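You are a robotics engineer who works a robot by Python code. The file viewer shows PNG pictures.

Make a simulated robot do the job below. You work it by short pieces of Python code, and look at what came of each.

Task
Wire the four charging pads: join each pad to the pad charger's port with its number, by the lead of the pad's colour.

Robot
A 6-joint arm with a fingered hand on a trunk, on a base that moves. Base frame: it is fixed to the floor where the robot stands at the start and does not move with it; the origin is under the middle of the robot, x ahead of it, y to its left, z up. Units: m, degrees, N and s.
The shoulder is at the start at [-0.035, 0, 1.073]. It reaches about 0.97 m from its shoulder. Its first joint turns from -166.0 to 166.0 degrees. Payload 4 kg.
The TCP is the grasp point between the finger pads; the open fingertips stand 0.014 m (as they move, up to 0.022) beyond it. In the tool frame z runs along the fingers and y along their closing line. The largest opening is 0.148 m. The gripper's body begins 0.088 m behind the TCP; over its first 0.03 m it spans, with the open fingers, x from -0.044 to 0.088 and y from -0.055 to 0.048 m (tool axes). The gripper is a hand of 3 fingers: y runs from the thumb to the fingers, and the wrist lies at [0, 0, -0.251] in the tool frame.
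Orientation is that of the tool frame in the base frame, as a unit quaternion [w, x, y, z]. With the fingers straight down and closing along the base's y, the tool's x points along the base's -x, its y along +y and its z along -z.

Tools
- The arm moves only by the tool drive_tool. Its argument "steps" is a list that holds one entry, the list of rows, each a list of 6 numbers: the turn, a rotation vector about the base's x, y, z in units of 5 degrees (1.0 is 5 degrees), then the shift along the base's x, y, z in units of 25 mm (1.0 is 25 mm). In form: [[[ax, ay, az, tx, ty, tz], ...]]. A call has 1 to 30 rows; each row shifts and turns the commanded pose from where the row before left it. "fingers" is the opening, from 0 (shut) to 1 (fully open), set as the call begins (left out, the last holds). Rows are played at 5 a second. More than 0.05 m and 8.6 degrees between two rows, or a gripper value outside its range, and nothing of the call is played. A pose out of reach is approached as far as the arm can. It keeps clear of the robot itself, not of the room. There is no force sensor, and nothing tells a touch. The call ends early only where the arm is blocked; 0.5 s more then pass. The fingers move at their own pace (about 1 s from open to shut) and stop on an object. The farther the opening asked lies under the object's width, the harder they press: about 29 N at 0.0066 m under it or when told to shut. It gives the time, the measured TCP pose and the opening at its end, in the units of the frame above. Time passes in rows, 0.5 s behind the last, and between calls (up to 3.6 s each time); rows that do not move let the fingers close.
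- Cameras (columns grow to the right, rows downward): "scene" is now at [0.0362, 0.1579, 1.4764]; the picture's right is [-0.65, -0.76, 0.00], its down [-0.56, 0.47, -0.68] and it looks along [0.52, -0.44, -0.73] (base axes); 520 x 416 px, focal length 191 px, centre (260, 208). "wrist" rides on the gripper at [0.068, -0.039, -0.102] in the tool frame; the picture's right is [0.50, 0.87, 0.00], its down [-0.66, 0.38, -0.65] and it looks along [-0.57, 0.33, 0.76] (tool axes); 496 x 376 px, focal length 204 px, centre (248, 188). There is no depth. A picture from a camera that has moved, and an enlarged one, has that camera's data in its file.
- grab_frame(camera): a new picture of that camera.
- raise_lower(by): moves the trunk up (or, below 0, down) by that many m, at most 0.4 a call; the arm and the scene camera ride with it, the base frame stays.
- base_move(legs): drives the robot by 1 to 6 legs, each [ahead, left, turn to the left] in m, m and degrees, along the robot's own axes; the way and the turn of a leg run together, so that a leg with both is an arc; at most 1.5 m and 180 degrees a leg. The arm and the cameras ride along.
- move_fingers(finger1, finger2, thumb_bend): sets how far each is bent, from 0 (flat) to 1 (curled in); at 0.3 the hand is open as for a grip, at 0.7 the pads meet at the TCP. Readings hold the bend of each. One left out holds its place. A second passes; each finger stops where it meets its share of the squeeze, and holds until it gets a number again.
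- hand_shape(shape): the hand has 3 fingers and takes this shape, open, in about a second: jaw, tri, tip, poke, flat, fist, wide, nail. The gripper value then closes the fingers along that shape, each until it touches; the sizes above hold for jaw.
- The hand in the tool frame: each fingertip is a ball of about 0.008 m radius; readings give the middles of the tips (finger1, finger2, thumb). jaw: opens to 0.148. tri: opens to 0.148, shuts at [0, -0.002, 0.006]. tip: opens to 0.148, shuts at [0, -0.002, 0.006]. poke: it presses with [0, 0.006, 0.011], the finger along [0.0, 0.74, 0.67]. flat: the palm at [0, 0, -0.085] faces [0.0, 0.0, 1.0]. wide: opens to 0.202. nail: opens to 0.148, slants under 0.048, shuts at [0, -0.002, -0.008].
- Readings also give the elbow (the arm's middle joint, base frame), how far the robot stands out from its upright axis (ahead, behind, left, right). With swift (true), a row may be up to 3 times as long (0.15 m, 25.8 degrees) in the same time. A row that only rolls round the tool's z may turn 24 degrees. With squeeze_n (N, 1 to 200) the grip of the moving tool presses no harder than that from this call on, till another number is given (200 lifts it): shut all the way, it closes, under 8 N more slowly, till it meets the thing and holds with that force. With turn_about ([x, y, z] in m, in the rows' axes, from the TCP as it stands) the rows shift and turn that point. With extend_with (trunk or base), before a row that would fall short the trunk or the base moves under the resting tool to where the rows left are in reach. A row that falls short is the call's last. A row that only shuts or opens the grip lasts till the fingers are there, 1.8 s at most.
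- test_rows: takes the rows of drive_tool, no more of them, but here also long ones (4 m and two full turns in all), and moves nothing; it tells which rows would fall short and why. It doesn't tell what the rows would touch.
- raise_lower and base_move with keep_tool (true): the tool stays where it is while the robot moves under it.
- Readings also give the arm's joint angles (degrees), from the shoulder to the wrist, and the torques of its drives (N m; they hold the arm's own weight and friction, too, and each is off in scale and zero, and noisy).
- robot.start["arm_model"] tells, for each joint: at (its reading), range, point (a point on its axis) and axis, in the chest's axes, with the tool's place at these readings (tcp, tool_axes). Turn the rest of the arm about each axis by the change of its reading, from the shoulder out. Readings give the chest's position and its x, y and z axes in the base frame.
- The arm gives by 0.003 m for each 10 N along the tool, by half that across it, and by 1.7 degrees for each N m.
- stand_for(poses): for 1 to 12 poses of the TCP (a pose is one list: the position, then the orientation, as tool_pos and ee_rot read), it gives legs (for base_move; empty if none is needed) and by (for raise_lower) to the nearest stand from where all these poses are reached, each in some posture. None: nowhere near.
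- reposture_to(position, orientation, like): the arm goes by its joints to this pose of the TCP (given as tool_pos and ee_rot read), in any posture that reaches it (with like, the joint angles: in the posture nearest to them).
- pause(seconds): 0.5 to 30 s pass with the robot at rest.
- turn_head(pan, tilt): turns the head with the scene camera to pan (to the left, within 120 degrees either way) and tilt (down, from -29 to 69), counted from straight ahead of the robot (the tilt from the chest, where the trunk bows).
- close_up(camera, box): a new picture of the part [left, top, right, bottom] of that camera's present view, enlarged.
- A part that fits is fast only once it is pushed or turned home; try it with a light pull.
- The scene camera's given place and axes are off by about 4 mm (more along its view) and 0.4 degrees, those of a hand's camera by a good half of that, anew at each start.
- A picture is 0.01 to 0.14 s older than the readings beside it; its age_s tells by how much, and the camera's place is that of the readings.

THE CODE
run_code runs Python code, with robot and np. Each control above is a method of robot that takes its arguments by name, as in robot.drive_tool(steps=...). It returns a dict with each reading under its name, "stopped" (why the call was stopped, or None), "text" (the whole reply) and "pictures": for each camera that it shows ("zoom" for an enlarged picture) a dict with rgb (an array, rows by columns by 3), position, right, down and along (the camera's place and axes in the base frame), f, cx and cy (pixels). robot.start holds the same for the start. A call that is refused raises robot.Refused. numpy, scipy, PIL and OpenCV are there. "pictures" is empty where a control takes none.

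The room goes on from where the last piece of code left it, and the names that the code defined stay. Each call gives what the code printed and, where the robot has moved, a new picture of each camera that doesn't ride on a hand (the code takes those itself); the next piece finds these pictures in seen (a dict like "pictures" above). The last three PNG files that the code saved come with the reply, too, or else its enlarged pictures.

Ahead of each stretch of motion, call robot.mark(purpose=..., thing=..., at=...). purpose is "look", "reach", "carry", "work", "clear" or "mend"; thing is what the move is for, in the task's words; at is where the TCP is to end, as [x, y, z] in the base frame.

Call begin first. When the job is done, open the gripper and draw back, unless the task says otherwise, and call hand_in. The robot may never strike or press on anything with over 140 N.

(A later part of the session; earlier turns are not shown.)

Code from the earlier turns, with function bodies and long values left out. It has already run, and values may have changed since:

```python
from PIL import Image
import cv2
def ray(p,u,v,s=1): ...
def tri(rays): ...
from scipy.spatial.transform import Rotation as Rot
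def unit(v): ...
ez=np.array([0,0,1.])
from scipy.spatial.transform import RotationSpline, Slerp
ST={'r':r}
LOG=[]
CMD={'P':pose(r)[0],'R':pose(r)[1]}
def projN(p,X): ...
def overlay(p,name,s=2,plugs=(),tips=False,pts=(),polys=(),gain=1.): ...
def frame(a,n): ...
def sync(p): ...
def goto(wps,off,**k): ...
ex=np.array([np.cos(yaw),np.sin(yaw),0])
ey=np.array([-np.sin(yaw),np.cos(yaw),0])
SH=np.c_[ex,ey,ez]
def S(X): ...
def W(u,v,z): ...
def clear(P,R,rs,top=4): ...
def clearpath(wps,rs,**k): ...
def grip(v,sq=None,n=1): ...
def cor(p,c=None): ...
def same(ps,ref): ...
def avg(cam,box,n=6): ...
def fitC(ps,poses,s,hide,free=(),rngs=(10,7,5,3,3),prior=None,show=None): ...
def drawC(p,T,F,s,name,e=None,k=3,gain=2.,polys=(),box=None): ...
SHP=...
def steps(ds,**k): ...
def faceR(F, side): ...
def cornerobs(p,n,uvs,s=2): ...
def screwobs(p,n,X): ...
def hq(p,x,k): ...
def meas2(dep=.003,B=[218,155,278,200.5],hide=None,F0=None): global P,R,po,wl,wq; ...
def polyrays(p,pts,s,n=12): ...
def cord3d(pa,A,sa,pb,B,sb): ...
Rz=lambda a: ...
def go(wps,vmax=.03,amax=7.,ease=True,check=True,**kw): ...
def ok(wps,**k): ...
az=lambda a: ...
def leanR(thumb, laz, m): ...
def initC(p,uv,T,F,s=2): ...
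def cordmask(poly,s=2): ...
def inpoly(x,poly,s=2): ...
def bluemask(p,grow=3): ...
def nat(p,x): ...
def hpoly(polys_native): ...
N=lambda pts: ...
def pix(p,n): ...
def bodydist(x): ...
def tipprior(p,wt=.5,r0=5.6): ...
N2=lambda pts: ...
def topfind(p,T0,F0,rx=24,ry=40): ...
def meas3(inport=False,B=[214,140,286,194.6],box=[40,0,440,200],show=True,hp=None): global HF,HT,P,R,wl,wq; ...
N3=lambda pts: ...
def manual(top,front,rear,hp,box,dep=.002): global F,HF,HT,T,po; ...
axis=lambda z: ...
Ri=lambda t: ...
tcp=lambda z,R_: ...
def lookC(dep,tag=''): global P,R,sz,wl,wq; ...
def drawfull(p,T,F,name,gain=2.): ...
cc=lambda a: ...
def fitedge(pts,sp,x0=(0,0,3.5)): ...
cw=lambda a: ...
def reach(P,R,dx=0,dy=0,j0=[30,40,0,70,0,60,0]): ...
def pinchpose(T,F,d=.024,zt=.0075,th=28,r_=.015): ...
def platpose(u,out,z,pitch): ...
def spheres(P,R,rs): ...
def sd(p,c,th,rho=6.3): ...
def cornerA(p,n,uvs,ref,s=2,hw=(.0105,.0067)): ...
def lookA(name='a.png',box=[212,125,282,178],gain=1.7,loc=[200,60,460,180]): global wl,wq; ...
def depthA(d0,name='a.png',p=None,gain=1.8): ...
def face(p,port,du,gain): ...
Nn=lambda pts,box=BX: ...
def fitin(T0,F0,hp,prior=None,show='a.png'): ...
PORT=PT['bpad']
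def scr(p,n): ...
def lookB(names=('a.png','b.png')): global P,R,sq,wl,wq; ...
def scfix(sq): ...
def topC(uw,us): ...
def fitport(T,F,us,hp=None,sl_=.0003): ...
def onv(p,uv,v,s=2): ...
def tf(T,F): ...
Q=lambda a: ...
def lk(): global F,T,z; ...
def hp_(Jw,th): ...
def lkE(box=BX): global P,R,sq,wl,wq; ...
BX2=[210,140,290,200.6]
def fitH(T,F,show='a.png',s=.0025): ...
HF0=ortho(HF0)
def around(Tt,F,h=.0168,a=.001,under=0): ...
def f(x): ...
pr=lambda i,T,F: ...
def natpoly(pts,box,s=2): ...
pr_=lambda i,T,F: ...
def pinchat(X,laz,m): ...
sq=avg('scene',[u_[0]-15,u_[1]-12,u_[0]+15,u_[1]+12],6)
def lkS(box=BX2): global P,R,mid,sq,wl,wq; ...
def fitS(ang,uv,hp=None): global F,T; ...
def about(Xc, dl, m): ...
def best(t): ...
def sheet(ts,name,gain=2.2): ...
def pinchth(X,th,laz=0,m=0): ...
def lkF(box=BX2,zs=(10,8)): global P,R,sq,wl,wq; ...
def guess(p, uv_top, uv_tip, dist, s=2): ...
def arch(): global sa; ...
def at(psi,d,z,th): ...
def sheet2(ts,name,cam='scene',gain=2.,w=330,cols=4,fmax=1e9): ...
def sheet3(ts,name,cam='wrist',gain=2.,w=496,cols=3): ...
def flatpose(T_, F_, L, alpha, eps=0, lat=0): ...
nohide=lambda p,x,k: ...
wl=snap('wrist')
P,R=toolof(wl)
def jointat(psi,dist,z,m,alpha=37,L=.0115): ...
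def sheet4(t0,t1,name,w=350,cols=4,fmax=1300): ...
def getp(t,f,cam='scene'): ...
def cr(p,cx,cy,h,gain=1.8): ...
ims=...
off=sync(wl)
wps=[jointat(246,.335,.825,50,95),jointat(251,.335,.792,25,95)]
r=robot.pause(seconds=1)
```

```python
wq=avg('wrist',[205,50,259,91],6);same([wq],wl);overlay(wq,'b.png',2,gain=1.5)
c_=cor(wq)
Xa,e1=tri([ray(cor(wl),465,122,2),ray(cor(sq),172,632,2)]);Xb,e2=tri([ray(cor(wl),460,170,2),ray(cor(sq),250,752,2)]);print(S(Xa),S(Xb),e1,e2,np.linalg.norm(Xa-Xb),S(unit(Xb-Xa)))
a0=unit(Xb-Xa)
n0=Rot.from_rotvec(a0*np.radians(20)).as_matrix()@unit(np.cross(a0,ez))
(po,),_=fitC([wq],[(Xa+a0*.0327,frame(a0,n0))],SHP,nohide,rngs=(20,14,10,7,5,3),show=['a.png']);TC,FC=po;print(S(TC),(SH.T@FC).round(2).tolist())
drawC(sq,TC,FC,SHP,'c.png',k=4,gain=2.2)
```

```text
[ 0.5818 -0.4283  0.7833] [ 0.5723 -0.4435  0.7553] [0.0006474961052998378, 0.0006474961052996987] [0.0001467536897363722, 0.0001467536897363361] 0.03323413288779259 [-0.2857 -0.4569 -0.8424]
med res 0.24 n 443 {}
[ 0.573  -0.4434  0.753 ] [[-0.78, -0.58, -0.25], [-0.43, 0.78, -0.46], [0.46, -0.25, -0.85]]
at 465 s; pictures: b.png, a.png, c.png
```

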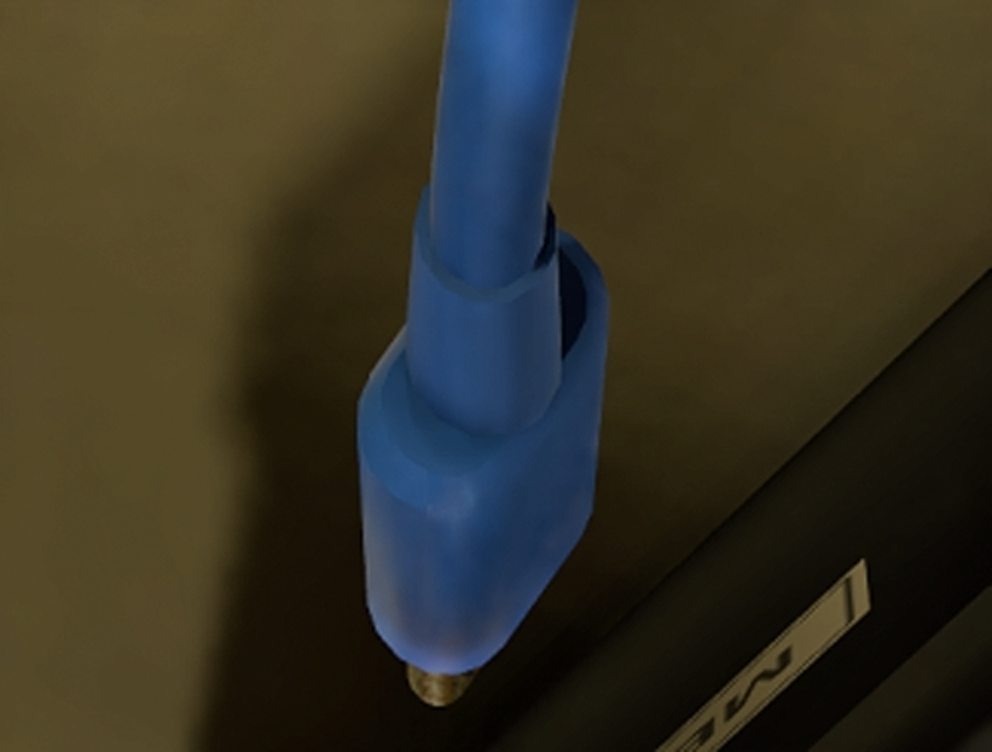

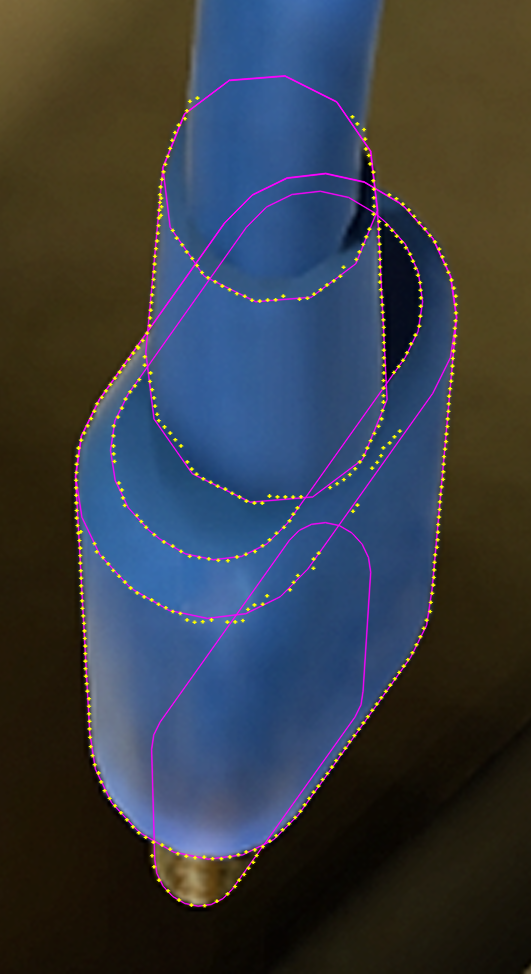

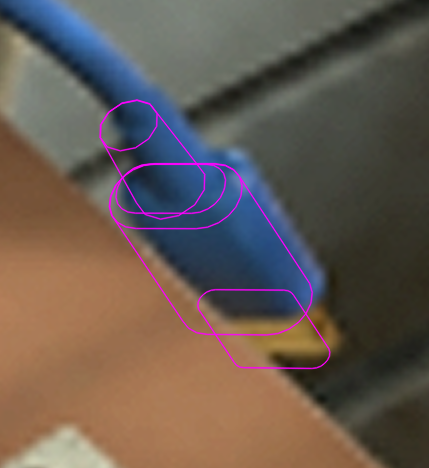

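```python
TCt=TC+(Xb-TC)*.5;JC=TCt-FC[:,2]*.0238;wC=FC[:,0];print(S(JC))
def seatpose(y,L=.017,a=.001):
    w=S(wC);x=-(w[1]*y-w[2])/w[0];zh=unit(ex*x+ey*y-ez);F_=np.c_[wC,np.cross(zh,wC),zh]
    return around(JC+zh*.0238,F_,L,a),F_
for y in (.1,0,-.05,-.1,-.2):
    (Pg,Rg),F_=seatpose(y);print(y,'hinge',np.degrees(np.arccos(F_[:,2]@FC[:,2])).round(1),S(Pg).round(3),reach(Pg,Rg,j0=[45,55,0,60,0,50,-130]),clear(Pg,Rg,[.0176]*3,2))
for laz,m in ((0,0),(90,4),(90,8),(180,5),(0,3),(270,4)):
  for th in (330,325):
    Rg=leanR(th,laz,m);print(laz,m,th,reach(PORT+ez*.022,Rg,j0=[35,65,0,35,5,70,-165]))
print(reach(PORT+ez*.022,leanR(150,0,0)))
```

```text
[ 0.5786 -0.4326  0.7745]
0.1 hinge 35.7 [ 0.579 -0.432  0.774] ([40.0, 84.0, 0.0, 12.0, -7.0, 106.0, -118.0], np.float64(0.016)) [(np.float64(-1.9), 'mj1', 'shelf'), (np.float64(-1.4), 'dj0', 'shelf')]
0 hinge 30.4 [ 0.579 -0.432  0.774] ([39.0, 72.0, 0.0, 35.0, -10.0, 91.0, -116.0], np.float64(0.0)) [(np.float64(-5.6), 'mj1', 'shelf'), (np.float64(-2.7), 'dj0', 'shelf')]
-0.05 hinge 27.6 [ 0.579 -0.432  0.773] ([38.0, 69.0, 0.0, 42.0, -11.0, 86.0, -114.0], np.float64(0.0)) [(np.float64(-7.5), 'mj1', 'shelf'), (np.float64(-3.3), 'dj0', 'shelf')]
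-0.1 hinge 24.8 [ 0.579 -0.432  0.773] ([37.0, 66.0, 0.0, 48.0, -13.0, 81.0, -113.0], np.float64(0.0)) [(np.float64(-9.4), 'mj1', 'shelf'), (np.float64(-3.8), 'dj0', 'shelf')]
-0.2 hinge 19.0 [ 0.579 -0.432  0.773] ([36.0, 61.0, 0.0, 57.0, -16.0, 72.0, -110.0], np.float64(0.0)) [(np.float64(-13.3), 'mj1', 'shelf'), (np.float64(-5.6), 'l1', 'shelf')]
0 0 330 ([31.0, 63.0, 0.0, 36.0, 4.0, 74.0, -172.0], np.float64(0.035))
0 0 325 ([31.0, 62.0, 0.0, 36.0, 5.0, 73.0, -169.0], np.float64(0.0))
90 4 330 ([30.0, 60.0, 0.0, 41.0, 1.0, 69.0, -172.0], np.float64(0.0))
90 4 325 ([30.0, 60.0, 0.0, 41.0, 1.0, 69.0, -167.0], np.float64(0.0))
90 8 330 ([28.0, 58.0, 0.0, 45.0, -3.0, 66.0, -169.0], np.float64(0.0))
90 8 325 ([28.0, 58.0, 0.0, 45.0, -3.0, 66.0, -164.0], np.float64(0.0))
180 5 330 ([31.0, 57.0, 0.0, 48.0, 5.0, 63.0, -172.0], np.float64(0.062))
180 5 325 ([32.0, 57.0, 0.0, 49.0, 8.0, 62.0, -172.0], np.float64(0.0))
0 3 330 ([30.0, 69.0, 0.0, 23.0, 3.0, 83.0, -172.0], np.float64(0.02))
0 3 325 ([31.0, 68.0, 0.0, 24.0, 4.0, 82.0, -168.0], np.float64(0.0))
270 4 330 ([32.0, 79.0, 0.0, 2.0, 8.0, 94.0, -172.0], np.float64(0.042))
270 4 325 ([32.0, 65.0, 0.0, 31.0, 9.0, 78.0, -171.0], np.float64(0.0))
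([31.0, 62.0, 0.0, 36.0, 5.0, 73.0, 6.0], np.float64(0.0))
at 465 s; pictures: none, as the robot has not moved
```

```python
def seat2(x,y,L=.018,a=.001,out=0):
    zh=unit(ex*x+ey*y-ez);c_=unit(wC-zh*(zh@wC));F_=np.c_[c_,np.cross(zh,c_),zh]
    al=-np.arcsin(wC@zh)      # tilt about the thin axis; + is tip toward the camera
    ap=unit(zh-wC*(zh@wC))     # the plug's axis once the hinge has swung
    G=JC+ap*(.0238-L)-ey*out
    return around(G+zh*L,F_,L,a),np.degrees(al),np.degrees(np.arccos(ap@FC[:,2]))
for x in (-.65,-.55,-.45,-.35,-.25):
  for y in (.05,.12,.2,.28):
    (Pg,Rg),al,hg=seat2(x,y,out=.002);j_,e_=reach(Pg,Rg,j0=[45,55,0,60,0,50,-130])
    print(x,y,'alpha',al.round(1),'hinge',hg.round(),j_,e_,clear(Pg,Rg,[.016]*3,2))
```

```text
-0.65 0.05 alpha -1.1 hinge 34.0 [39.0, 84.0, 0.0, 12.0, -9.0, 106.0, -118.0] 0.003 [(np.float64(-1.6), 'mj1', 'shelf'), (np.float64(0.6), 'dj0', 'shelf')]
-0.65 0.12 alpha 0.3 hinge 37.0 [40.0, 84.0, 0.0, 12.0, -7.0, 106.0, -118.0] 0.032 [(np.float64(1.1), 'mj1', 'shelf'), (np.float64(1.6), 'dj0', 'shelf')]
-0.65 0.2 alpha 1.9 hinge 40.0 [41.0, 84.0, 0.0, 12.0, -4.0, 106.0, -118.0] 0.065 [(np.float64(2.8), 'dj0', 'shelf'), (np.float64(4.4), 'mj1', 'shelf')]
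-0.65 0.28 alpha 3.5 hinge 43.0 [42.0, 84.0, 0.0, 12.0, -1.0, 107.0, -118.0] 0.096 [(np.float64(4.0), 'dj0', 'shelf'), (np.float64(7.6), 'cap0', 'shelf')]
-0.55 0.05 alpha 2.7 hinge 32.0 [40.0, 72.0, 0.0, 34.0, -7.0, 92.0, -117.0] 0.0 [(np.float64(-1.2), 'mj1', 'shelf'), (np.float64(0.7), 'dj0', 'shelf')]
-0.55 0.12 alpha 4.2 hinge 35.0 [41.0, 76.0, 0.0, 27.0, -4.0, 97.0, -118.0] 0.0 [(np.float64(1.7), 'dj0', 'shelf'), (np.float64(1.8), 'mj1', 'shelf')]
-0.55 0.2 alpha 5.9 hinge 39.0 [42.0, 83.0, 0.0, 12.0, -1.0, 106.0, -118.0] 0.012 [(np.float64(2.8), 'dj0', 'shelf'), (np.float64(5.3), 'mj1', 'shelf')]
-0.55 0.28 alpha 7.5 hinge 42.0 [43.0, 83.0, 0.0, 12.0, 2.0, 106.0, -118.0] 0.045 [(np.float64(4.0), 'dj0', 'shelf'), (np.float64(7.6), 'cap0', 'shelf')]
-0.45 0.05 alpha 6.9 hinge 30.0 [41.0, 67.0, 0.0, 45.0, -5.0, 83.0, -117.0] 0.0 [(np.float64(-0.9), 'mj1', 'shelf'), (np.float64(0.9), 'dj0', 'shelf')]
-0.45 0.12 alpha 8.4 hinge 33.0 [42.0, 69.0, 0.0, 40.0, -2.0, 87.0, -118.0] 0.0 [(np.float64(1.8), 'dj0', 'shelf'), (np.float64(2.4), 'mj1', 'shelf')]
-0.45 0.2 alpha 10.1 hinge 37.0 [43.0, 73.0, 0.0, 33.0, 1.0, 93.0, -119.0] 0.0 [(np.float64(2.9), 'dj0', 'shelf'), (np.float64(6.2), 'mj1', 'shelf')]
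-0.45 0.28 alpha 11.8 hinge 41.0 [44.0, 79.0, 0.0, 22.0, 4.0, 100.0, -119.0] 0.0 [(np.float64(4.0), 'dj0', 'shelf'), (np.float64(7.6), 'cap0', 'shelf')]
-0.35 0.05 alpha 11.4 hinge 28.0 [42.0, 62.0, 0.0, 54.0, -2.0, 74.0, -119.0] 0.0 [(np.float64(-0.5), 'mj1', 'shelf'), (np.float64(1.2), 'dj0', 'shelf')]
-0.35 0.12 alpha 13.0 hinge 31.0 [43.0, 64.0, 0.0, 49.0, 1.0, 79.0, -120.0] 0.0 [(np.float64(2.0), 'dj0', 'shelf'), (np.float64(3.2), 'mj1', 'shelf')]
-0.35 0.2 alpha 14.7 hinge 35.0 [44.0, 67.0, 0.0, 44.0, 4.0, 84.0, -121.0] 0.0 [(np.float64(3.0), 'dj0', 'shelf'), (np.float64(7.3), 'cap0', 'shelf')]
-0.35 0.28 alpha 16.3 hinge 39.0 [45.0, 71.0, 0.0, 38.0, 7.0, 89.0, -121.0] 0.0 [(np.float64(4.0), 'dj0', 'shelf'), (np.float64(7.6), 'cap0', 'shelf')]
-0.25 0.05 alpha 16.1 hinge 26.0 [43.0, 58.0, 0.0, 61.0, 1.0, 66.0, -122.0] 0.0 [(np.float64(1.4), 'mj1', 'shelf'), (np.float64(1.6), 'dj0', 'shelf')]
-0.25 0.12 alpha 17.8 hinge 29.0 [44.0, 60.0, 0.0, 57.0, 4.0, 71.0, -123.0] 0.0 [(np.float64(2.3), 'dj0', 'shelf'), (np.float64(5.3), 'mj1', 'shelf')]
-0.25 0.2 alpha 19.6 hinge 33.0 [45.0, 63.0, 0.0, 53.0, 7.0, 76.0, -123.0] 0.0 [(np.float64(3.1), 'dj0', 'shelf'), (np.float64(7.4), 'cap0', 'shelf')]
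-0.25 0.28 alpha 21.2 hinge 38.0 [47.0, 66.0, 0.0, 47.0, 10.0, 81.0, -123.0] 0.0 [(np.float64(4.0), 'dj0', 'shelf'), (np.float64(7.6), 'cap0', 'shelf')]
at 465 s; pictures: none, as the robot has not moved
```

```python
(Pg,Rg),al,hg=seat2(-.48,.12,out=.004);print(al,hg,clear(Pg,Rg,[.016]*3,3),reach(Pg,Rg,j0=[45,55,0,60,0,50,-130]))
zh=Rg[:,2];cdir=Rg@HF0[:,0]
off=sync(wl)
wps=[(W(.585,-.475,.83),leanR(200,350,12)),(Pg-zh*.05-ey*.012+cdir*.003,Rg),(Pg-zh*.025+cdir*.003,Rg)]
print(clearpath(wps,[.017]*3,vmax=.015,amax=8),ok(wps,vmax=.015,amax=8))
robot.mark(purpose='mend',thing='blue lead, small plug',at=Pg.tolist())
goto(wps,off,vmax=.015,amax=8,fingers=.115,squeeze_n=6)
lkF([205,115,285,175.6],(15,12));drawC(wq,TC,FC,SHP,'c.png',gain=2.5)
```

```text
7.121794043844822 33.85113778774257 [(np.float64(3.8), 'dj0', 'shelf'), (np.float64(4.2), 'mj1', 'shelf'), (np.float64(7.8), 'l1', 'shelf')] ([42.0, 72.0, 0.0, 36.0, -3.0, 90.0, -118.0], np.float64(0.0))
[(np.float64(11.8), 'dj1', 'shelf', 20), (np.float64(15.7), 'dj1', 'shelf', 19), (np.float64(25.6), 'dj1', 'shelf', 18)] would fall short: row 17 (row 17: the arm is stretched; short by 0.002 m and 5.0 degrees; another posture of t
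Traceback (most recent call last):
  File "code411", line 7, in <module>
    goto(wps,off,vmax=.015,amax=8,fingers=.115,squeeze_n=6)
    ~~~~^^^^^^^^^^^^^^^^^^^^^^^^^^^^^^^^^^^^^^^^^^^^^^^^^^^
  File "code19", line 6, in goto
    def goto(wps,off,**k): return go([(P+off[0],off[1]@R) for P,R in wps],**k)
                                  ~~^^^^^^^^^^^^^^^^^^^^^^^^^^^^^^^^^^^^^^^^^^
  File "code138", line 6, in go
    if 'every row is in reach' not in t: raise RuntimeError(t)
                                         ^^^^^^^^^^^^^^^^^^^^^
RuntimeError: would fall short: row 16 (row 16: the arm is stretched; short by 0.004 m and 8.0 degrees; another posture of the arm reaches the last pose; with extend_with the robot looks for a place from which the rows are in reach)
fingertips at the last pose, as now bent (base frame): [[0.507, -0.5, 0.803], [0.541, -0.508, 0.786], [0.515, -0.537, 0.793]]
at 465 s; pictures: scene
```

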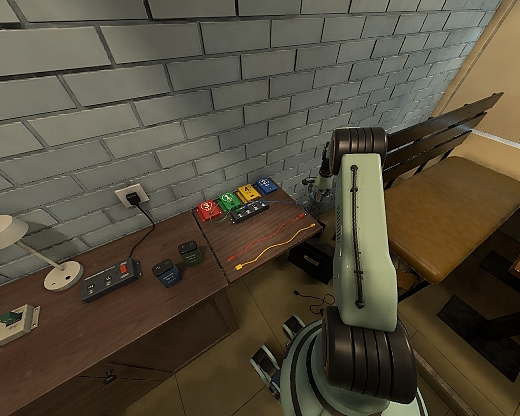

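```python
Rm=Slerp([0,1],Rot.from_matrix([leanR(262,0,0),Rg]))
wps=[(W(.583,-.468,.826),leanR(200,350,8)),(Pg-zh*.045-ey*.008+cdir*.003,Rm(.65).as_matrix()),(Pg-zh*.022+cdir*.003,Rm(.93).as_matrix())]
print(clearpath(wps,[.017]*3,vmax=.015,amax=8),ok(wps,vmax=.015,amax=8),[reach(*w_,j0=[45,55,0,60,0,50,-130]) for w_ in wps],ok(wps+[(Pg,Rg)],vmax=.015,amax=8))
goto(wps,off,vmax=.015,amax=8,fingers=.115,squeeze_n=6)
lkF([205,115,285,175.6],(15,12));drawC(wq,TC,FC,SHP,'c.png',gain=2.5)
```

```text
[(np.float64(11.5), 'dj1', 'shelf', 19), (np.float64(14.8), 'dj1', 'shelf', 18), (np.float64(24.4), 'dj1', 'shelf', 17)] every row is in reach [([47.0, 53.0, 0.0, 62.0, 4.0, 65.0, -61.0], np.float64(0.0)), ([43.0, 62.0, 0.0, 46.0, 0.0, 80.0, -119.0], np.float64(0.0)), ([42.0, 69.0, 0.0, 36.0, -2.0, 90.0, -118.0], np.float64(0.0))] every row is in reach
rows 19 t 469.3 pos [ 0.5217 -0.5149  0.7967] err mm [ 0.1 -0.7 -1.1] deg [ 0.21 -0.11 -0.04] j [42.1, 68.9, 0.0, 36.7, -2.2, 90.0, -118.4] tq [3.64, -24.72, 0.06, -6.63, -0.18, 0.29, 0.04] bend [0.65, 0.65, 0.66] tips [[0.0148, 0.0089, 0.0065], [-0.0133, 0.008, 0.0057], [0.0001, -0.016, 0.0064]]
tcp [ 0.5842 -0.4423  0.7964]
at 469 s; pictures: scene, a.png, b.png, c.png
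```

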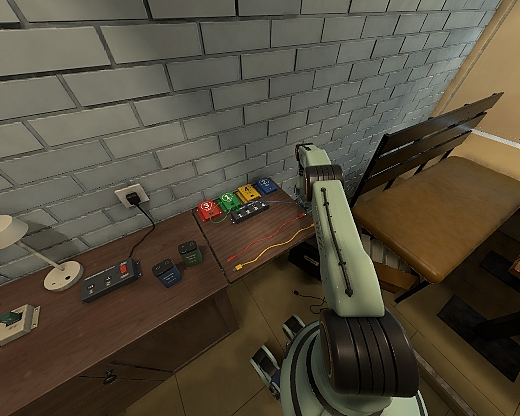

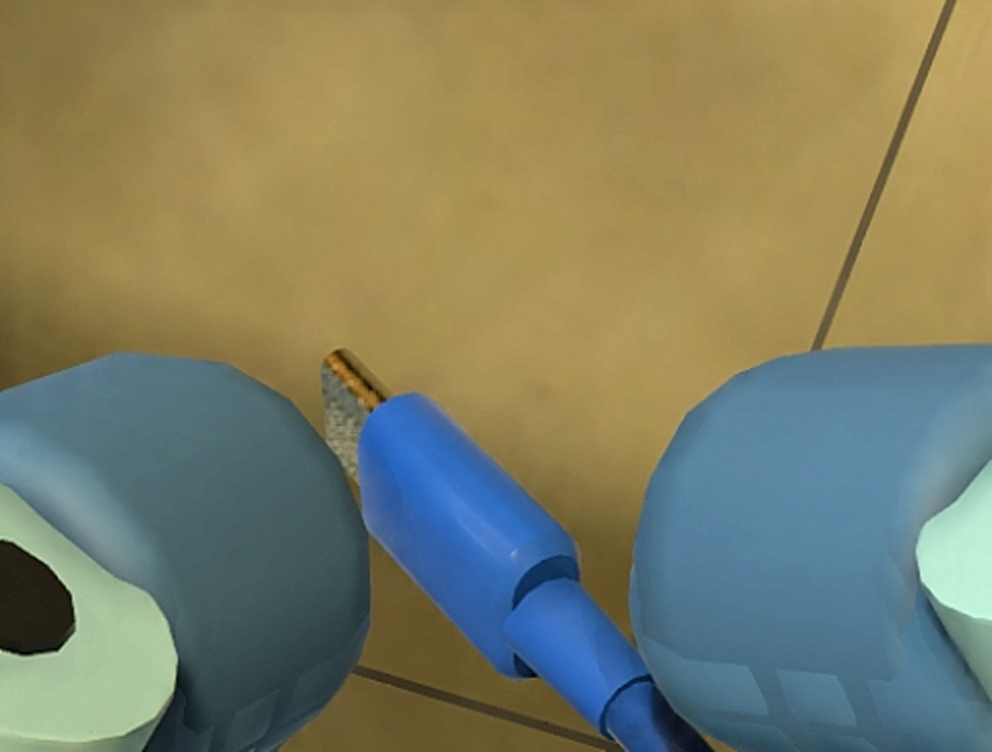

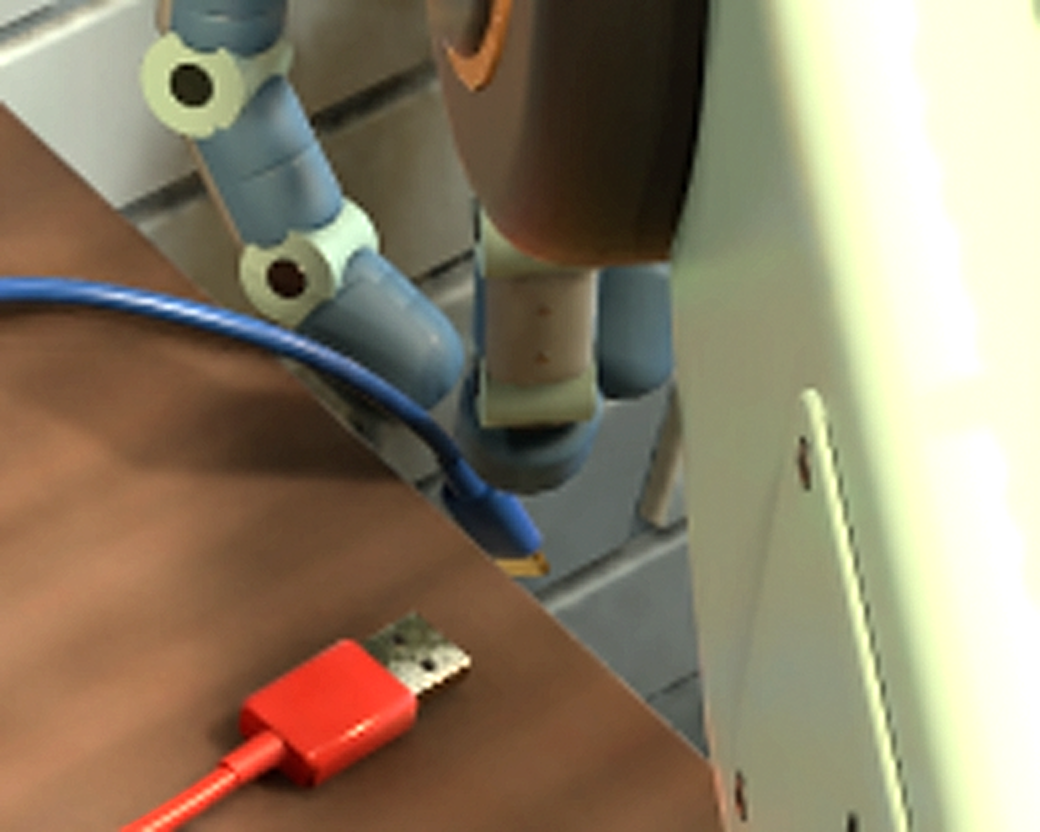

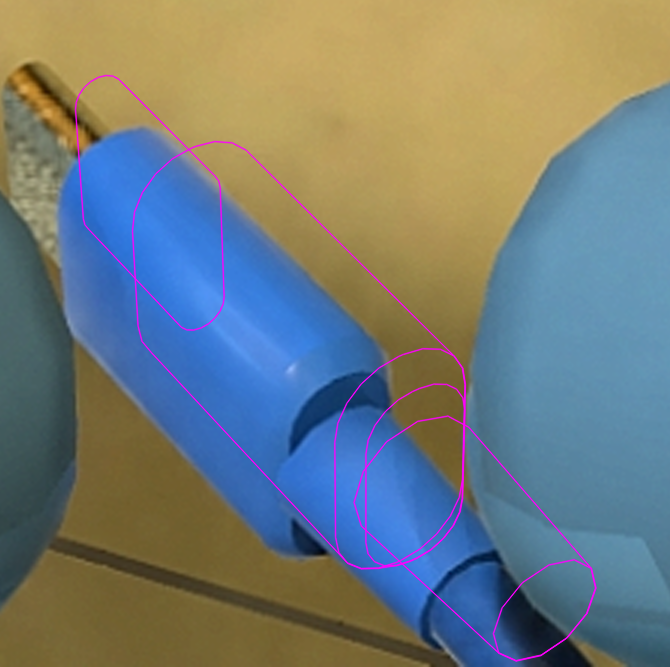

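```python
BQ=[205,115,285,175.6]
hp=[natpoly([(0,380),(130,345),(290,395),(368,520),(372,640),(280,752),(0,752)],BQ),natpoly([(992,340),(810,345),(680,410),(632,560),(635,650),(715,752),(992,752)],BQ)]
T0=initC(wq,(640,712),TC,FC)
(po,),_=fitC([wq],[(T0,FC)],SHP,hpoly(hp),rngs=(16,12,8,5,3),show=['c.png']);T,F=po;print(S(T),(SH.T@F).round(2).tolist())
X_,e_=tri([ray(cor(wq),*projN(cor(wq),T)),ray(cor(sq),520,570,2)]);print('tri',S(X_),e_)
TC,FC=T,F;TCt=T+(X_-T)*.5;JC=TCt-FC[:,2]*.0238;wC=FC[:,0];print('joint',S(JC))
for x,y,o_ in ((-.48,.12,.002),(-.5,.08,.002),(-.5,.08,.001)):
    (Pg,Rg),al,hg=seat2(x,y,out=o_);print(al,hg,clear(Pg,Rg,[.016]*3,2),reach(Pg,Rg,j0=[45,55,0,60,0,50,-130]))
```

```text
med res 0.23 n 282 {}
[ 0.5735 -0.4465  0.7526] [[-0.78, -0.58, -0.25], [-0.43, 0.78, -0.46], [0.46, -0.26, -0.85]]
tri [ 0.5743 -0.4459  0.7513] [0.0007359375802414213, 0.0007359375802417354]
joint [ 0.5799 -0.4351  0.7721]
7.190767205753502 34.392453262740474 [(np.float64(4.2), 'dj0', 'shelf'), (np.float64(5.0), 'mj1', 'shelf')] ([42.0, 72.0, 0.0, 34.0, -3.0, 91.0, -118.0], np.float64(0.0))
5.4802103795847295 32.88180560780118 [(np.float64(3.1), 'mj1', 'shelf'), (np.float64(3.6), 'dj0', 'shelf')] ([41.0, 72.0, 0.0, 36.0, -5.0, 90.0, -117.0], np.float64(0.0))
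5.4802103795847295 32.88180560780118 [(np.float64(2.1), 'mj1', 'shelf'), (np.float64(2.6), 'dj0', 'shelf')] ([41.0, 72.0, 0.0, 36.0, -5.0, 90.0, -117.0], np.float64(0.0))
at 469 s; pictures: c.png
```

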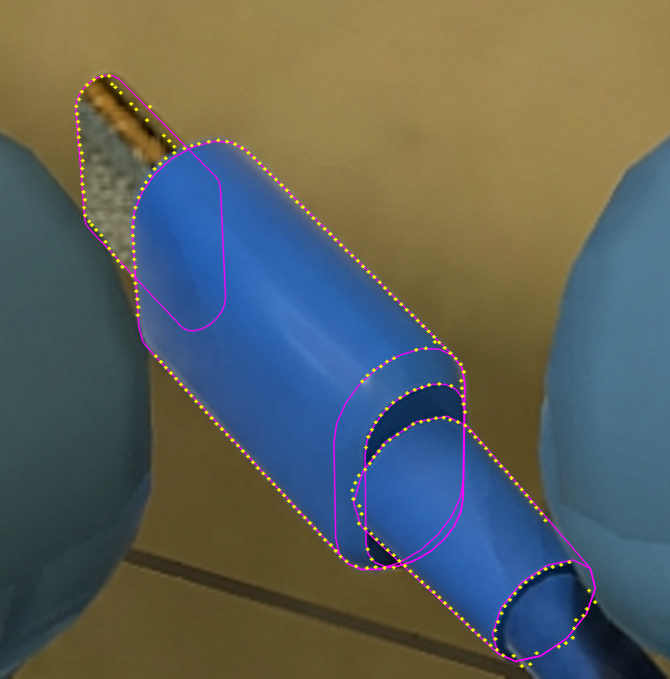

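```python
(Pg,Rg),al,hg=seat2(-.48,.12,out=.003);zh=Rg[:,2];cdir=Rg@HF0[:,0]
off=sync(wl)
goto([(Pg-zh*.01+cdir*.0025,Rg),(Pg,Rg)],off,vmax=.007,amax=3)
lkF(BX2,(15,12))
```

```text
rows 4 t 470.6 pos [ 0.5189 -0.5104  0.7729] err mm [ 0.6 -1.  -0.9] deg [ 0.04 -0.14  0.1 ] j [41.5, 72.4, 0.0, 33.9, -2.6, 91.2, -117.8] tq [3.9, -25.12, 0.06, -7.0, -0.15, 0.41, 0.02] bend [0.65, 0.65, 0.66] tips [[0.0148, 0.0089, 0.0065], [-0.0133, 0.008, 0.0057], [0.0001, -0.016, 0.0064]]
tcp [ 0.5804 -0.436   0.7729]
at 471 s; pictures: scene, a.png, b.png, c.png
```

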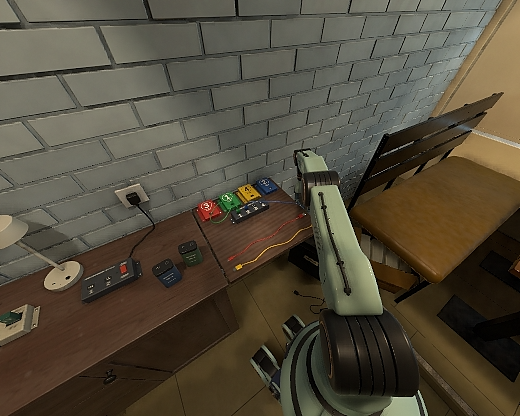

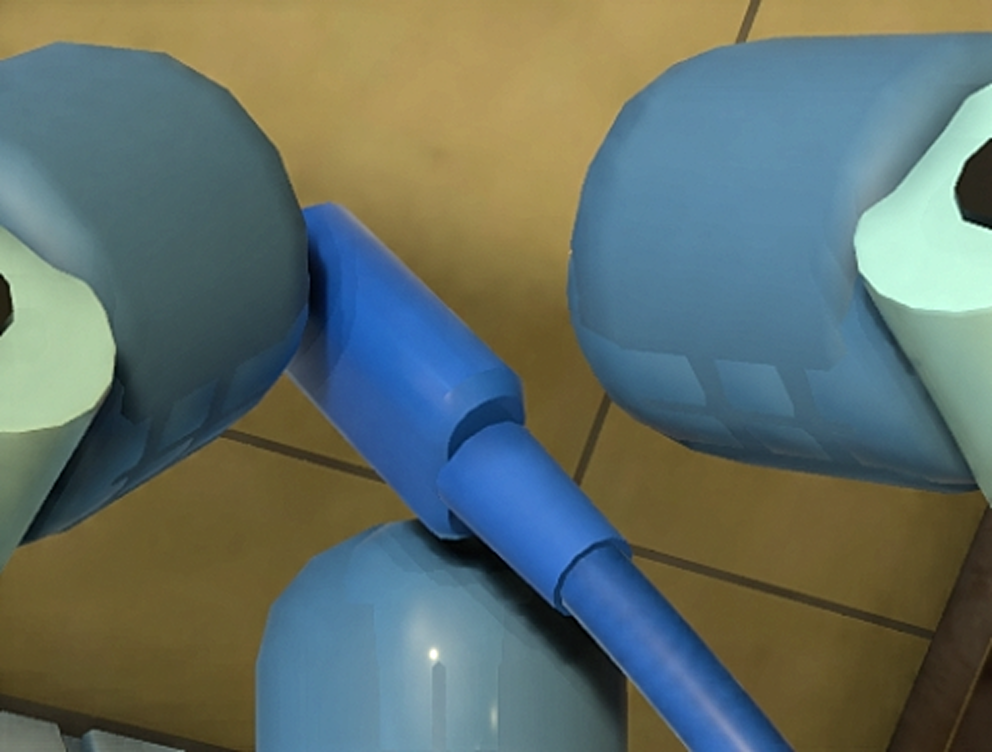

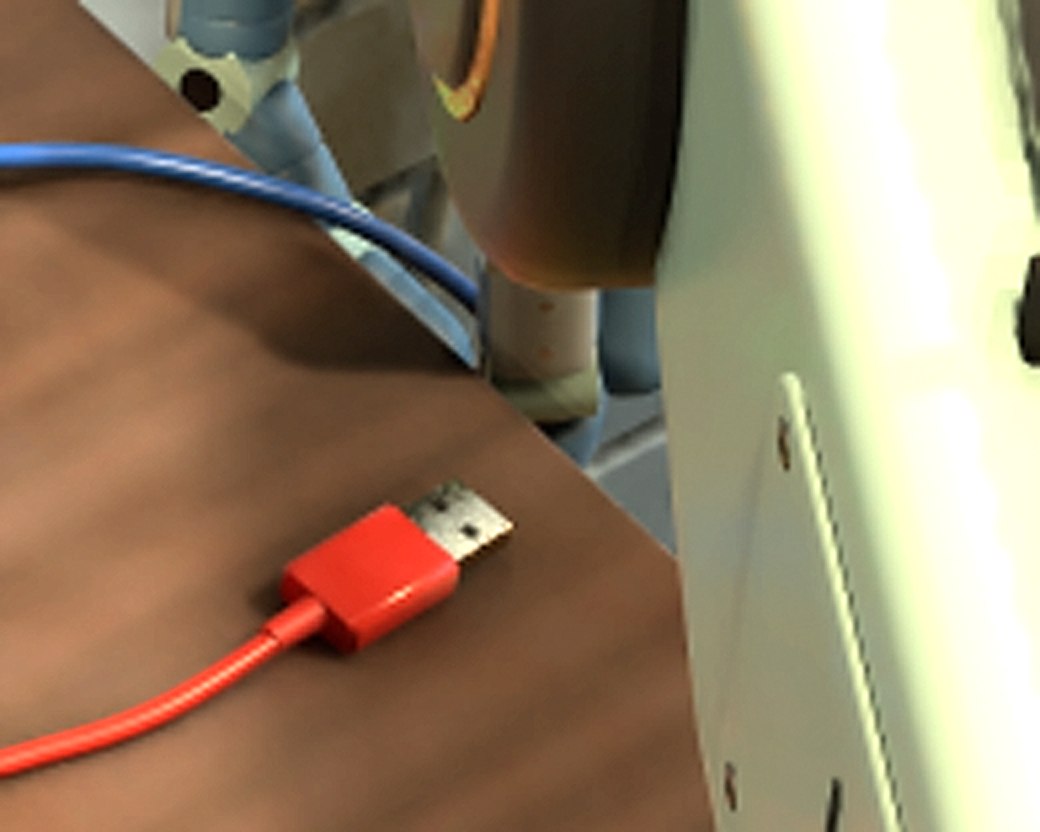

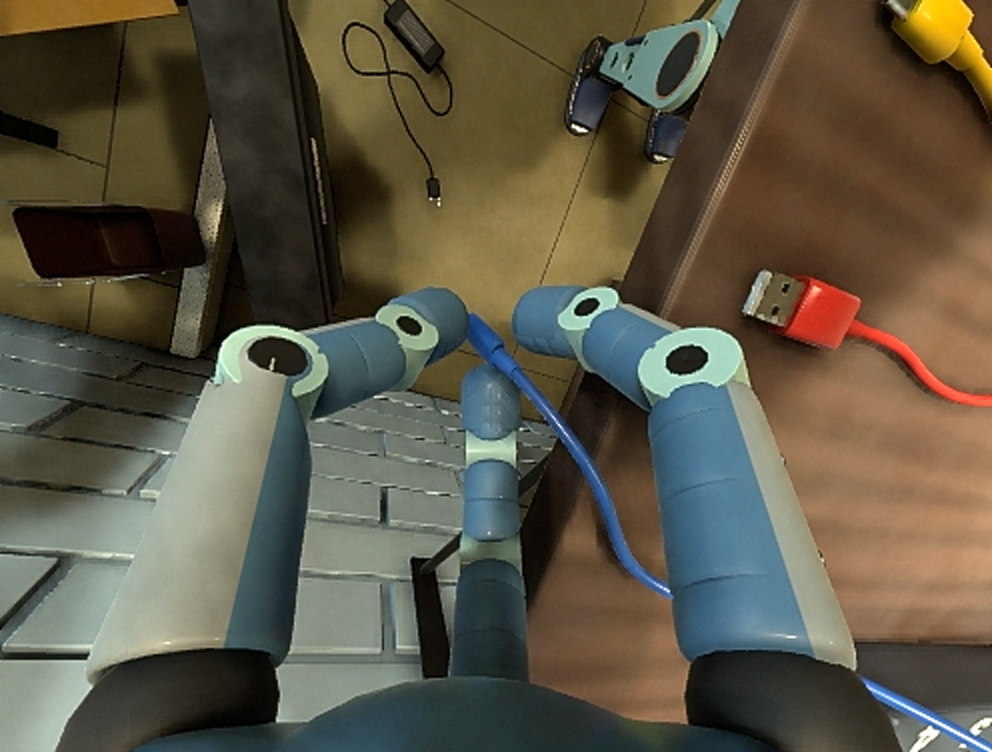

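```python
hp=[natpoly([(0,40),(170,50),(290,170),(312,260),(290,370),(0,560)],BX2),natpoly([(992,30),(700,45),(590,150),(568,290),(620,410),(992,500)],BX2)]
(po,),_=fitC([wq],[(initC(wq,(595,578),TC,FC),FC)],SHP,hpoly(hp),rngs=(16,12,8,5,3),show=['c.png']);T,F=po
B_=R@HF0;print('joint in hand (cam,thin,down)',(B_.T@(T-F[:,2]*.0238-P)*1000).round(1),'axis',(B_.T@F).round(2).tolist())
grip(0,6,6)
lkF(BX2,(15,12))
```

```text
med res 0.18 n 264 {}
joint in hand (cam,thin,down) [-0.1  1.8  0.4] axis [[0.99, 0.06, 0.12], [0.02, 0.82, -0.57], [-0.13, 0.57, 0.81]]
None t 472.1 pos [0.5189, -0.5105, 0.773] width 0.0048 bend [0.7, 0.72, 0.68] tips [[0.0057, 0.0065, 0.0053], [-0.004, 0.0022, 0.0031], [-0.0008, -0.0079, 0.0047]] tq [3.7, -25.28, 0.14, -6.75, -0.17, 0.32, 0.02]
tcp [ 0.5804 -0.4361  0.773 ]
at 472 s; pictures: scene, a.png, b.png, c.png
```

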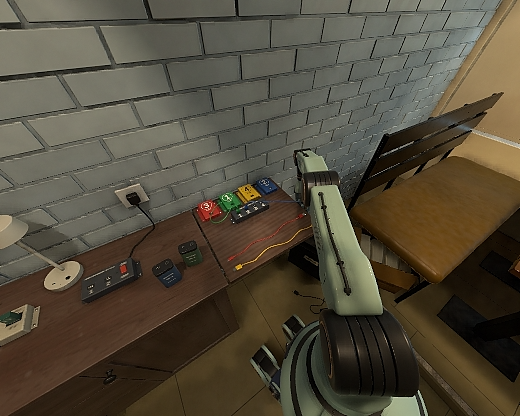

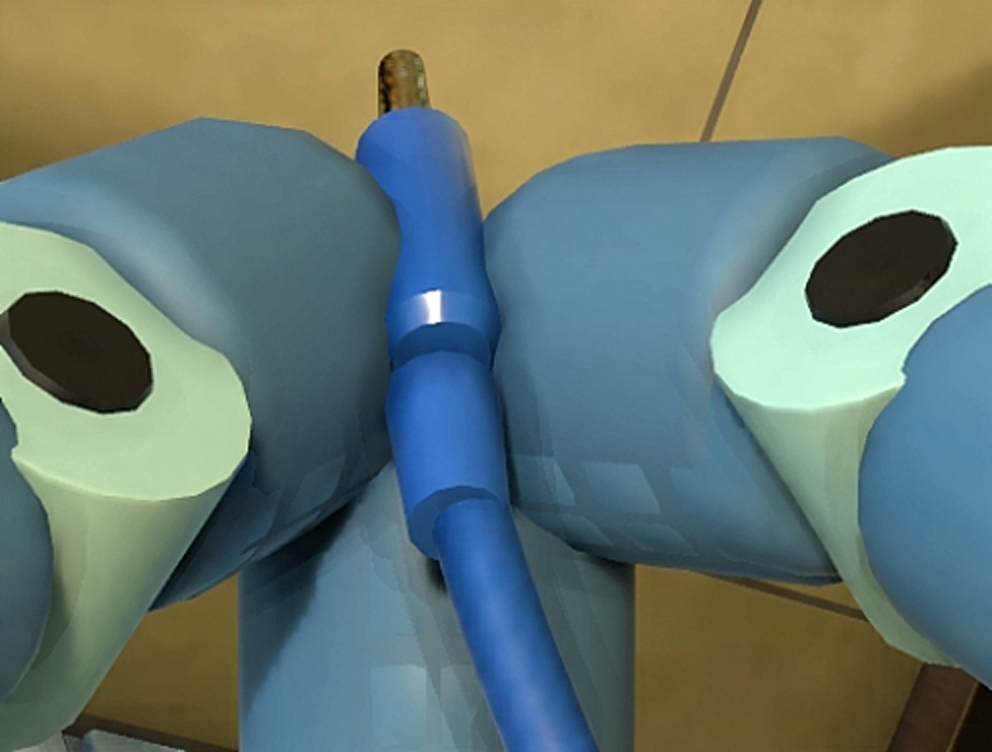

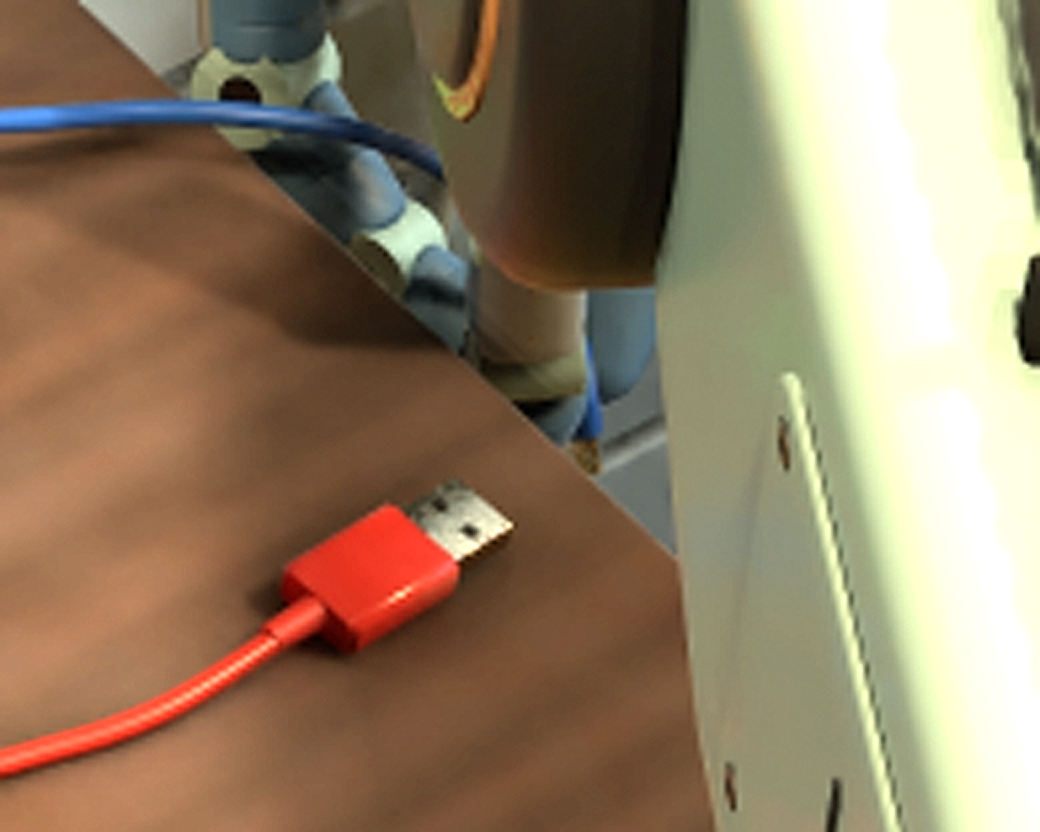

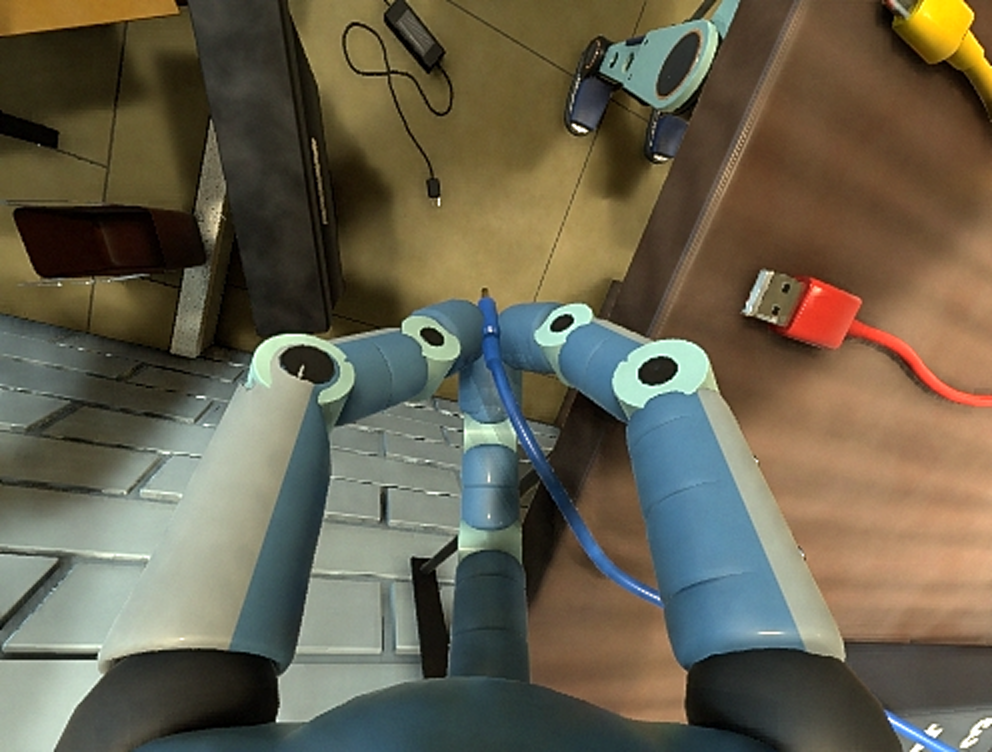

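```python
HPOLY=[natpoly([(0,120),(210,112),(340,150),(398,215),(386,320),(386,460),(0,700)],BX2),natpoly([(992,130),(600,145),(487,215),(500,330),(508,500),(992,700)],BX2),natpoly([(432,520),(490,495),(610,752),(500,752)],BX2)]
F0=R@HF0@Rot.from_rotvec([.08,.15,0]).as_matrix()
T0=initC(wq,(457,522),P+R@[0,0,.023],F0)
(po,),_=fitC([wq],[(T0,F0)],SHP,hpoly(HPOLY),rngs=(20,14,10,7,5,3),show=['c.png']);T,F=po
B_=R@HF0
print('tip in hand',(B_.T@(T-P)*1000).round(1),'axes',(B_.T@F).round(3).tolist(),'tips',[(F.T@(P+R@t-T)*1000).round(1).tolist() for t in wl['tips']])
```

```text
med res 0.38 n 228 {}
tip in hand [ 7.9 -2.4 21. ] axes [[0.997, 0.046, 0.064], [-0.04, 0.995, -0.093], [-0.068, 0.09, 0.994]] tips [[-5.6, 9.1, -17.0], [-11.3, 0.1, -18.8], [-3.3, -6.5, -16.1]]
at 472 s; pictures: c.png
```

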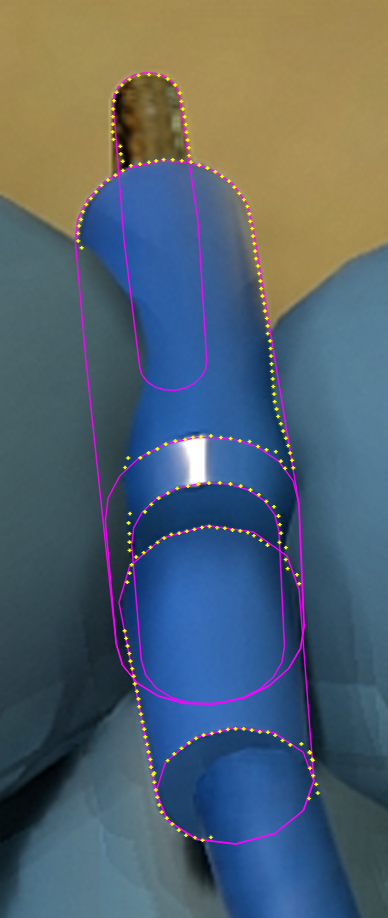

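```python
lkF(BX2,(15,12))
sc=avg('scene',[200,110,400,270],4);overlay(sc,'b.png',2,gain=1.6)
```

```text
tcp [ 0.5804 -0.4361  0.773 ]
at 478 s; pictures: a.png, c.png, b.png
```

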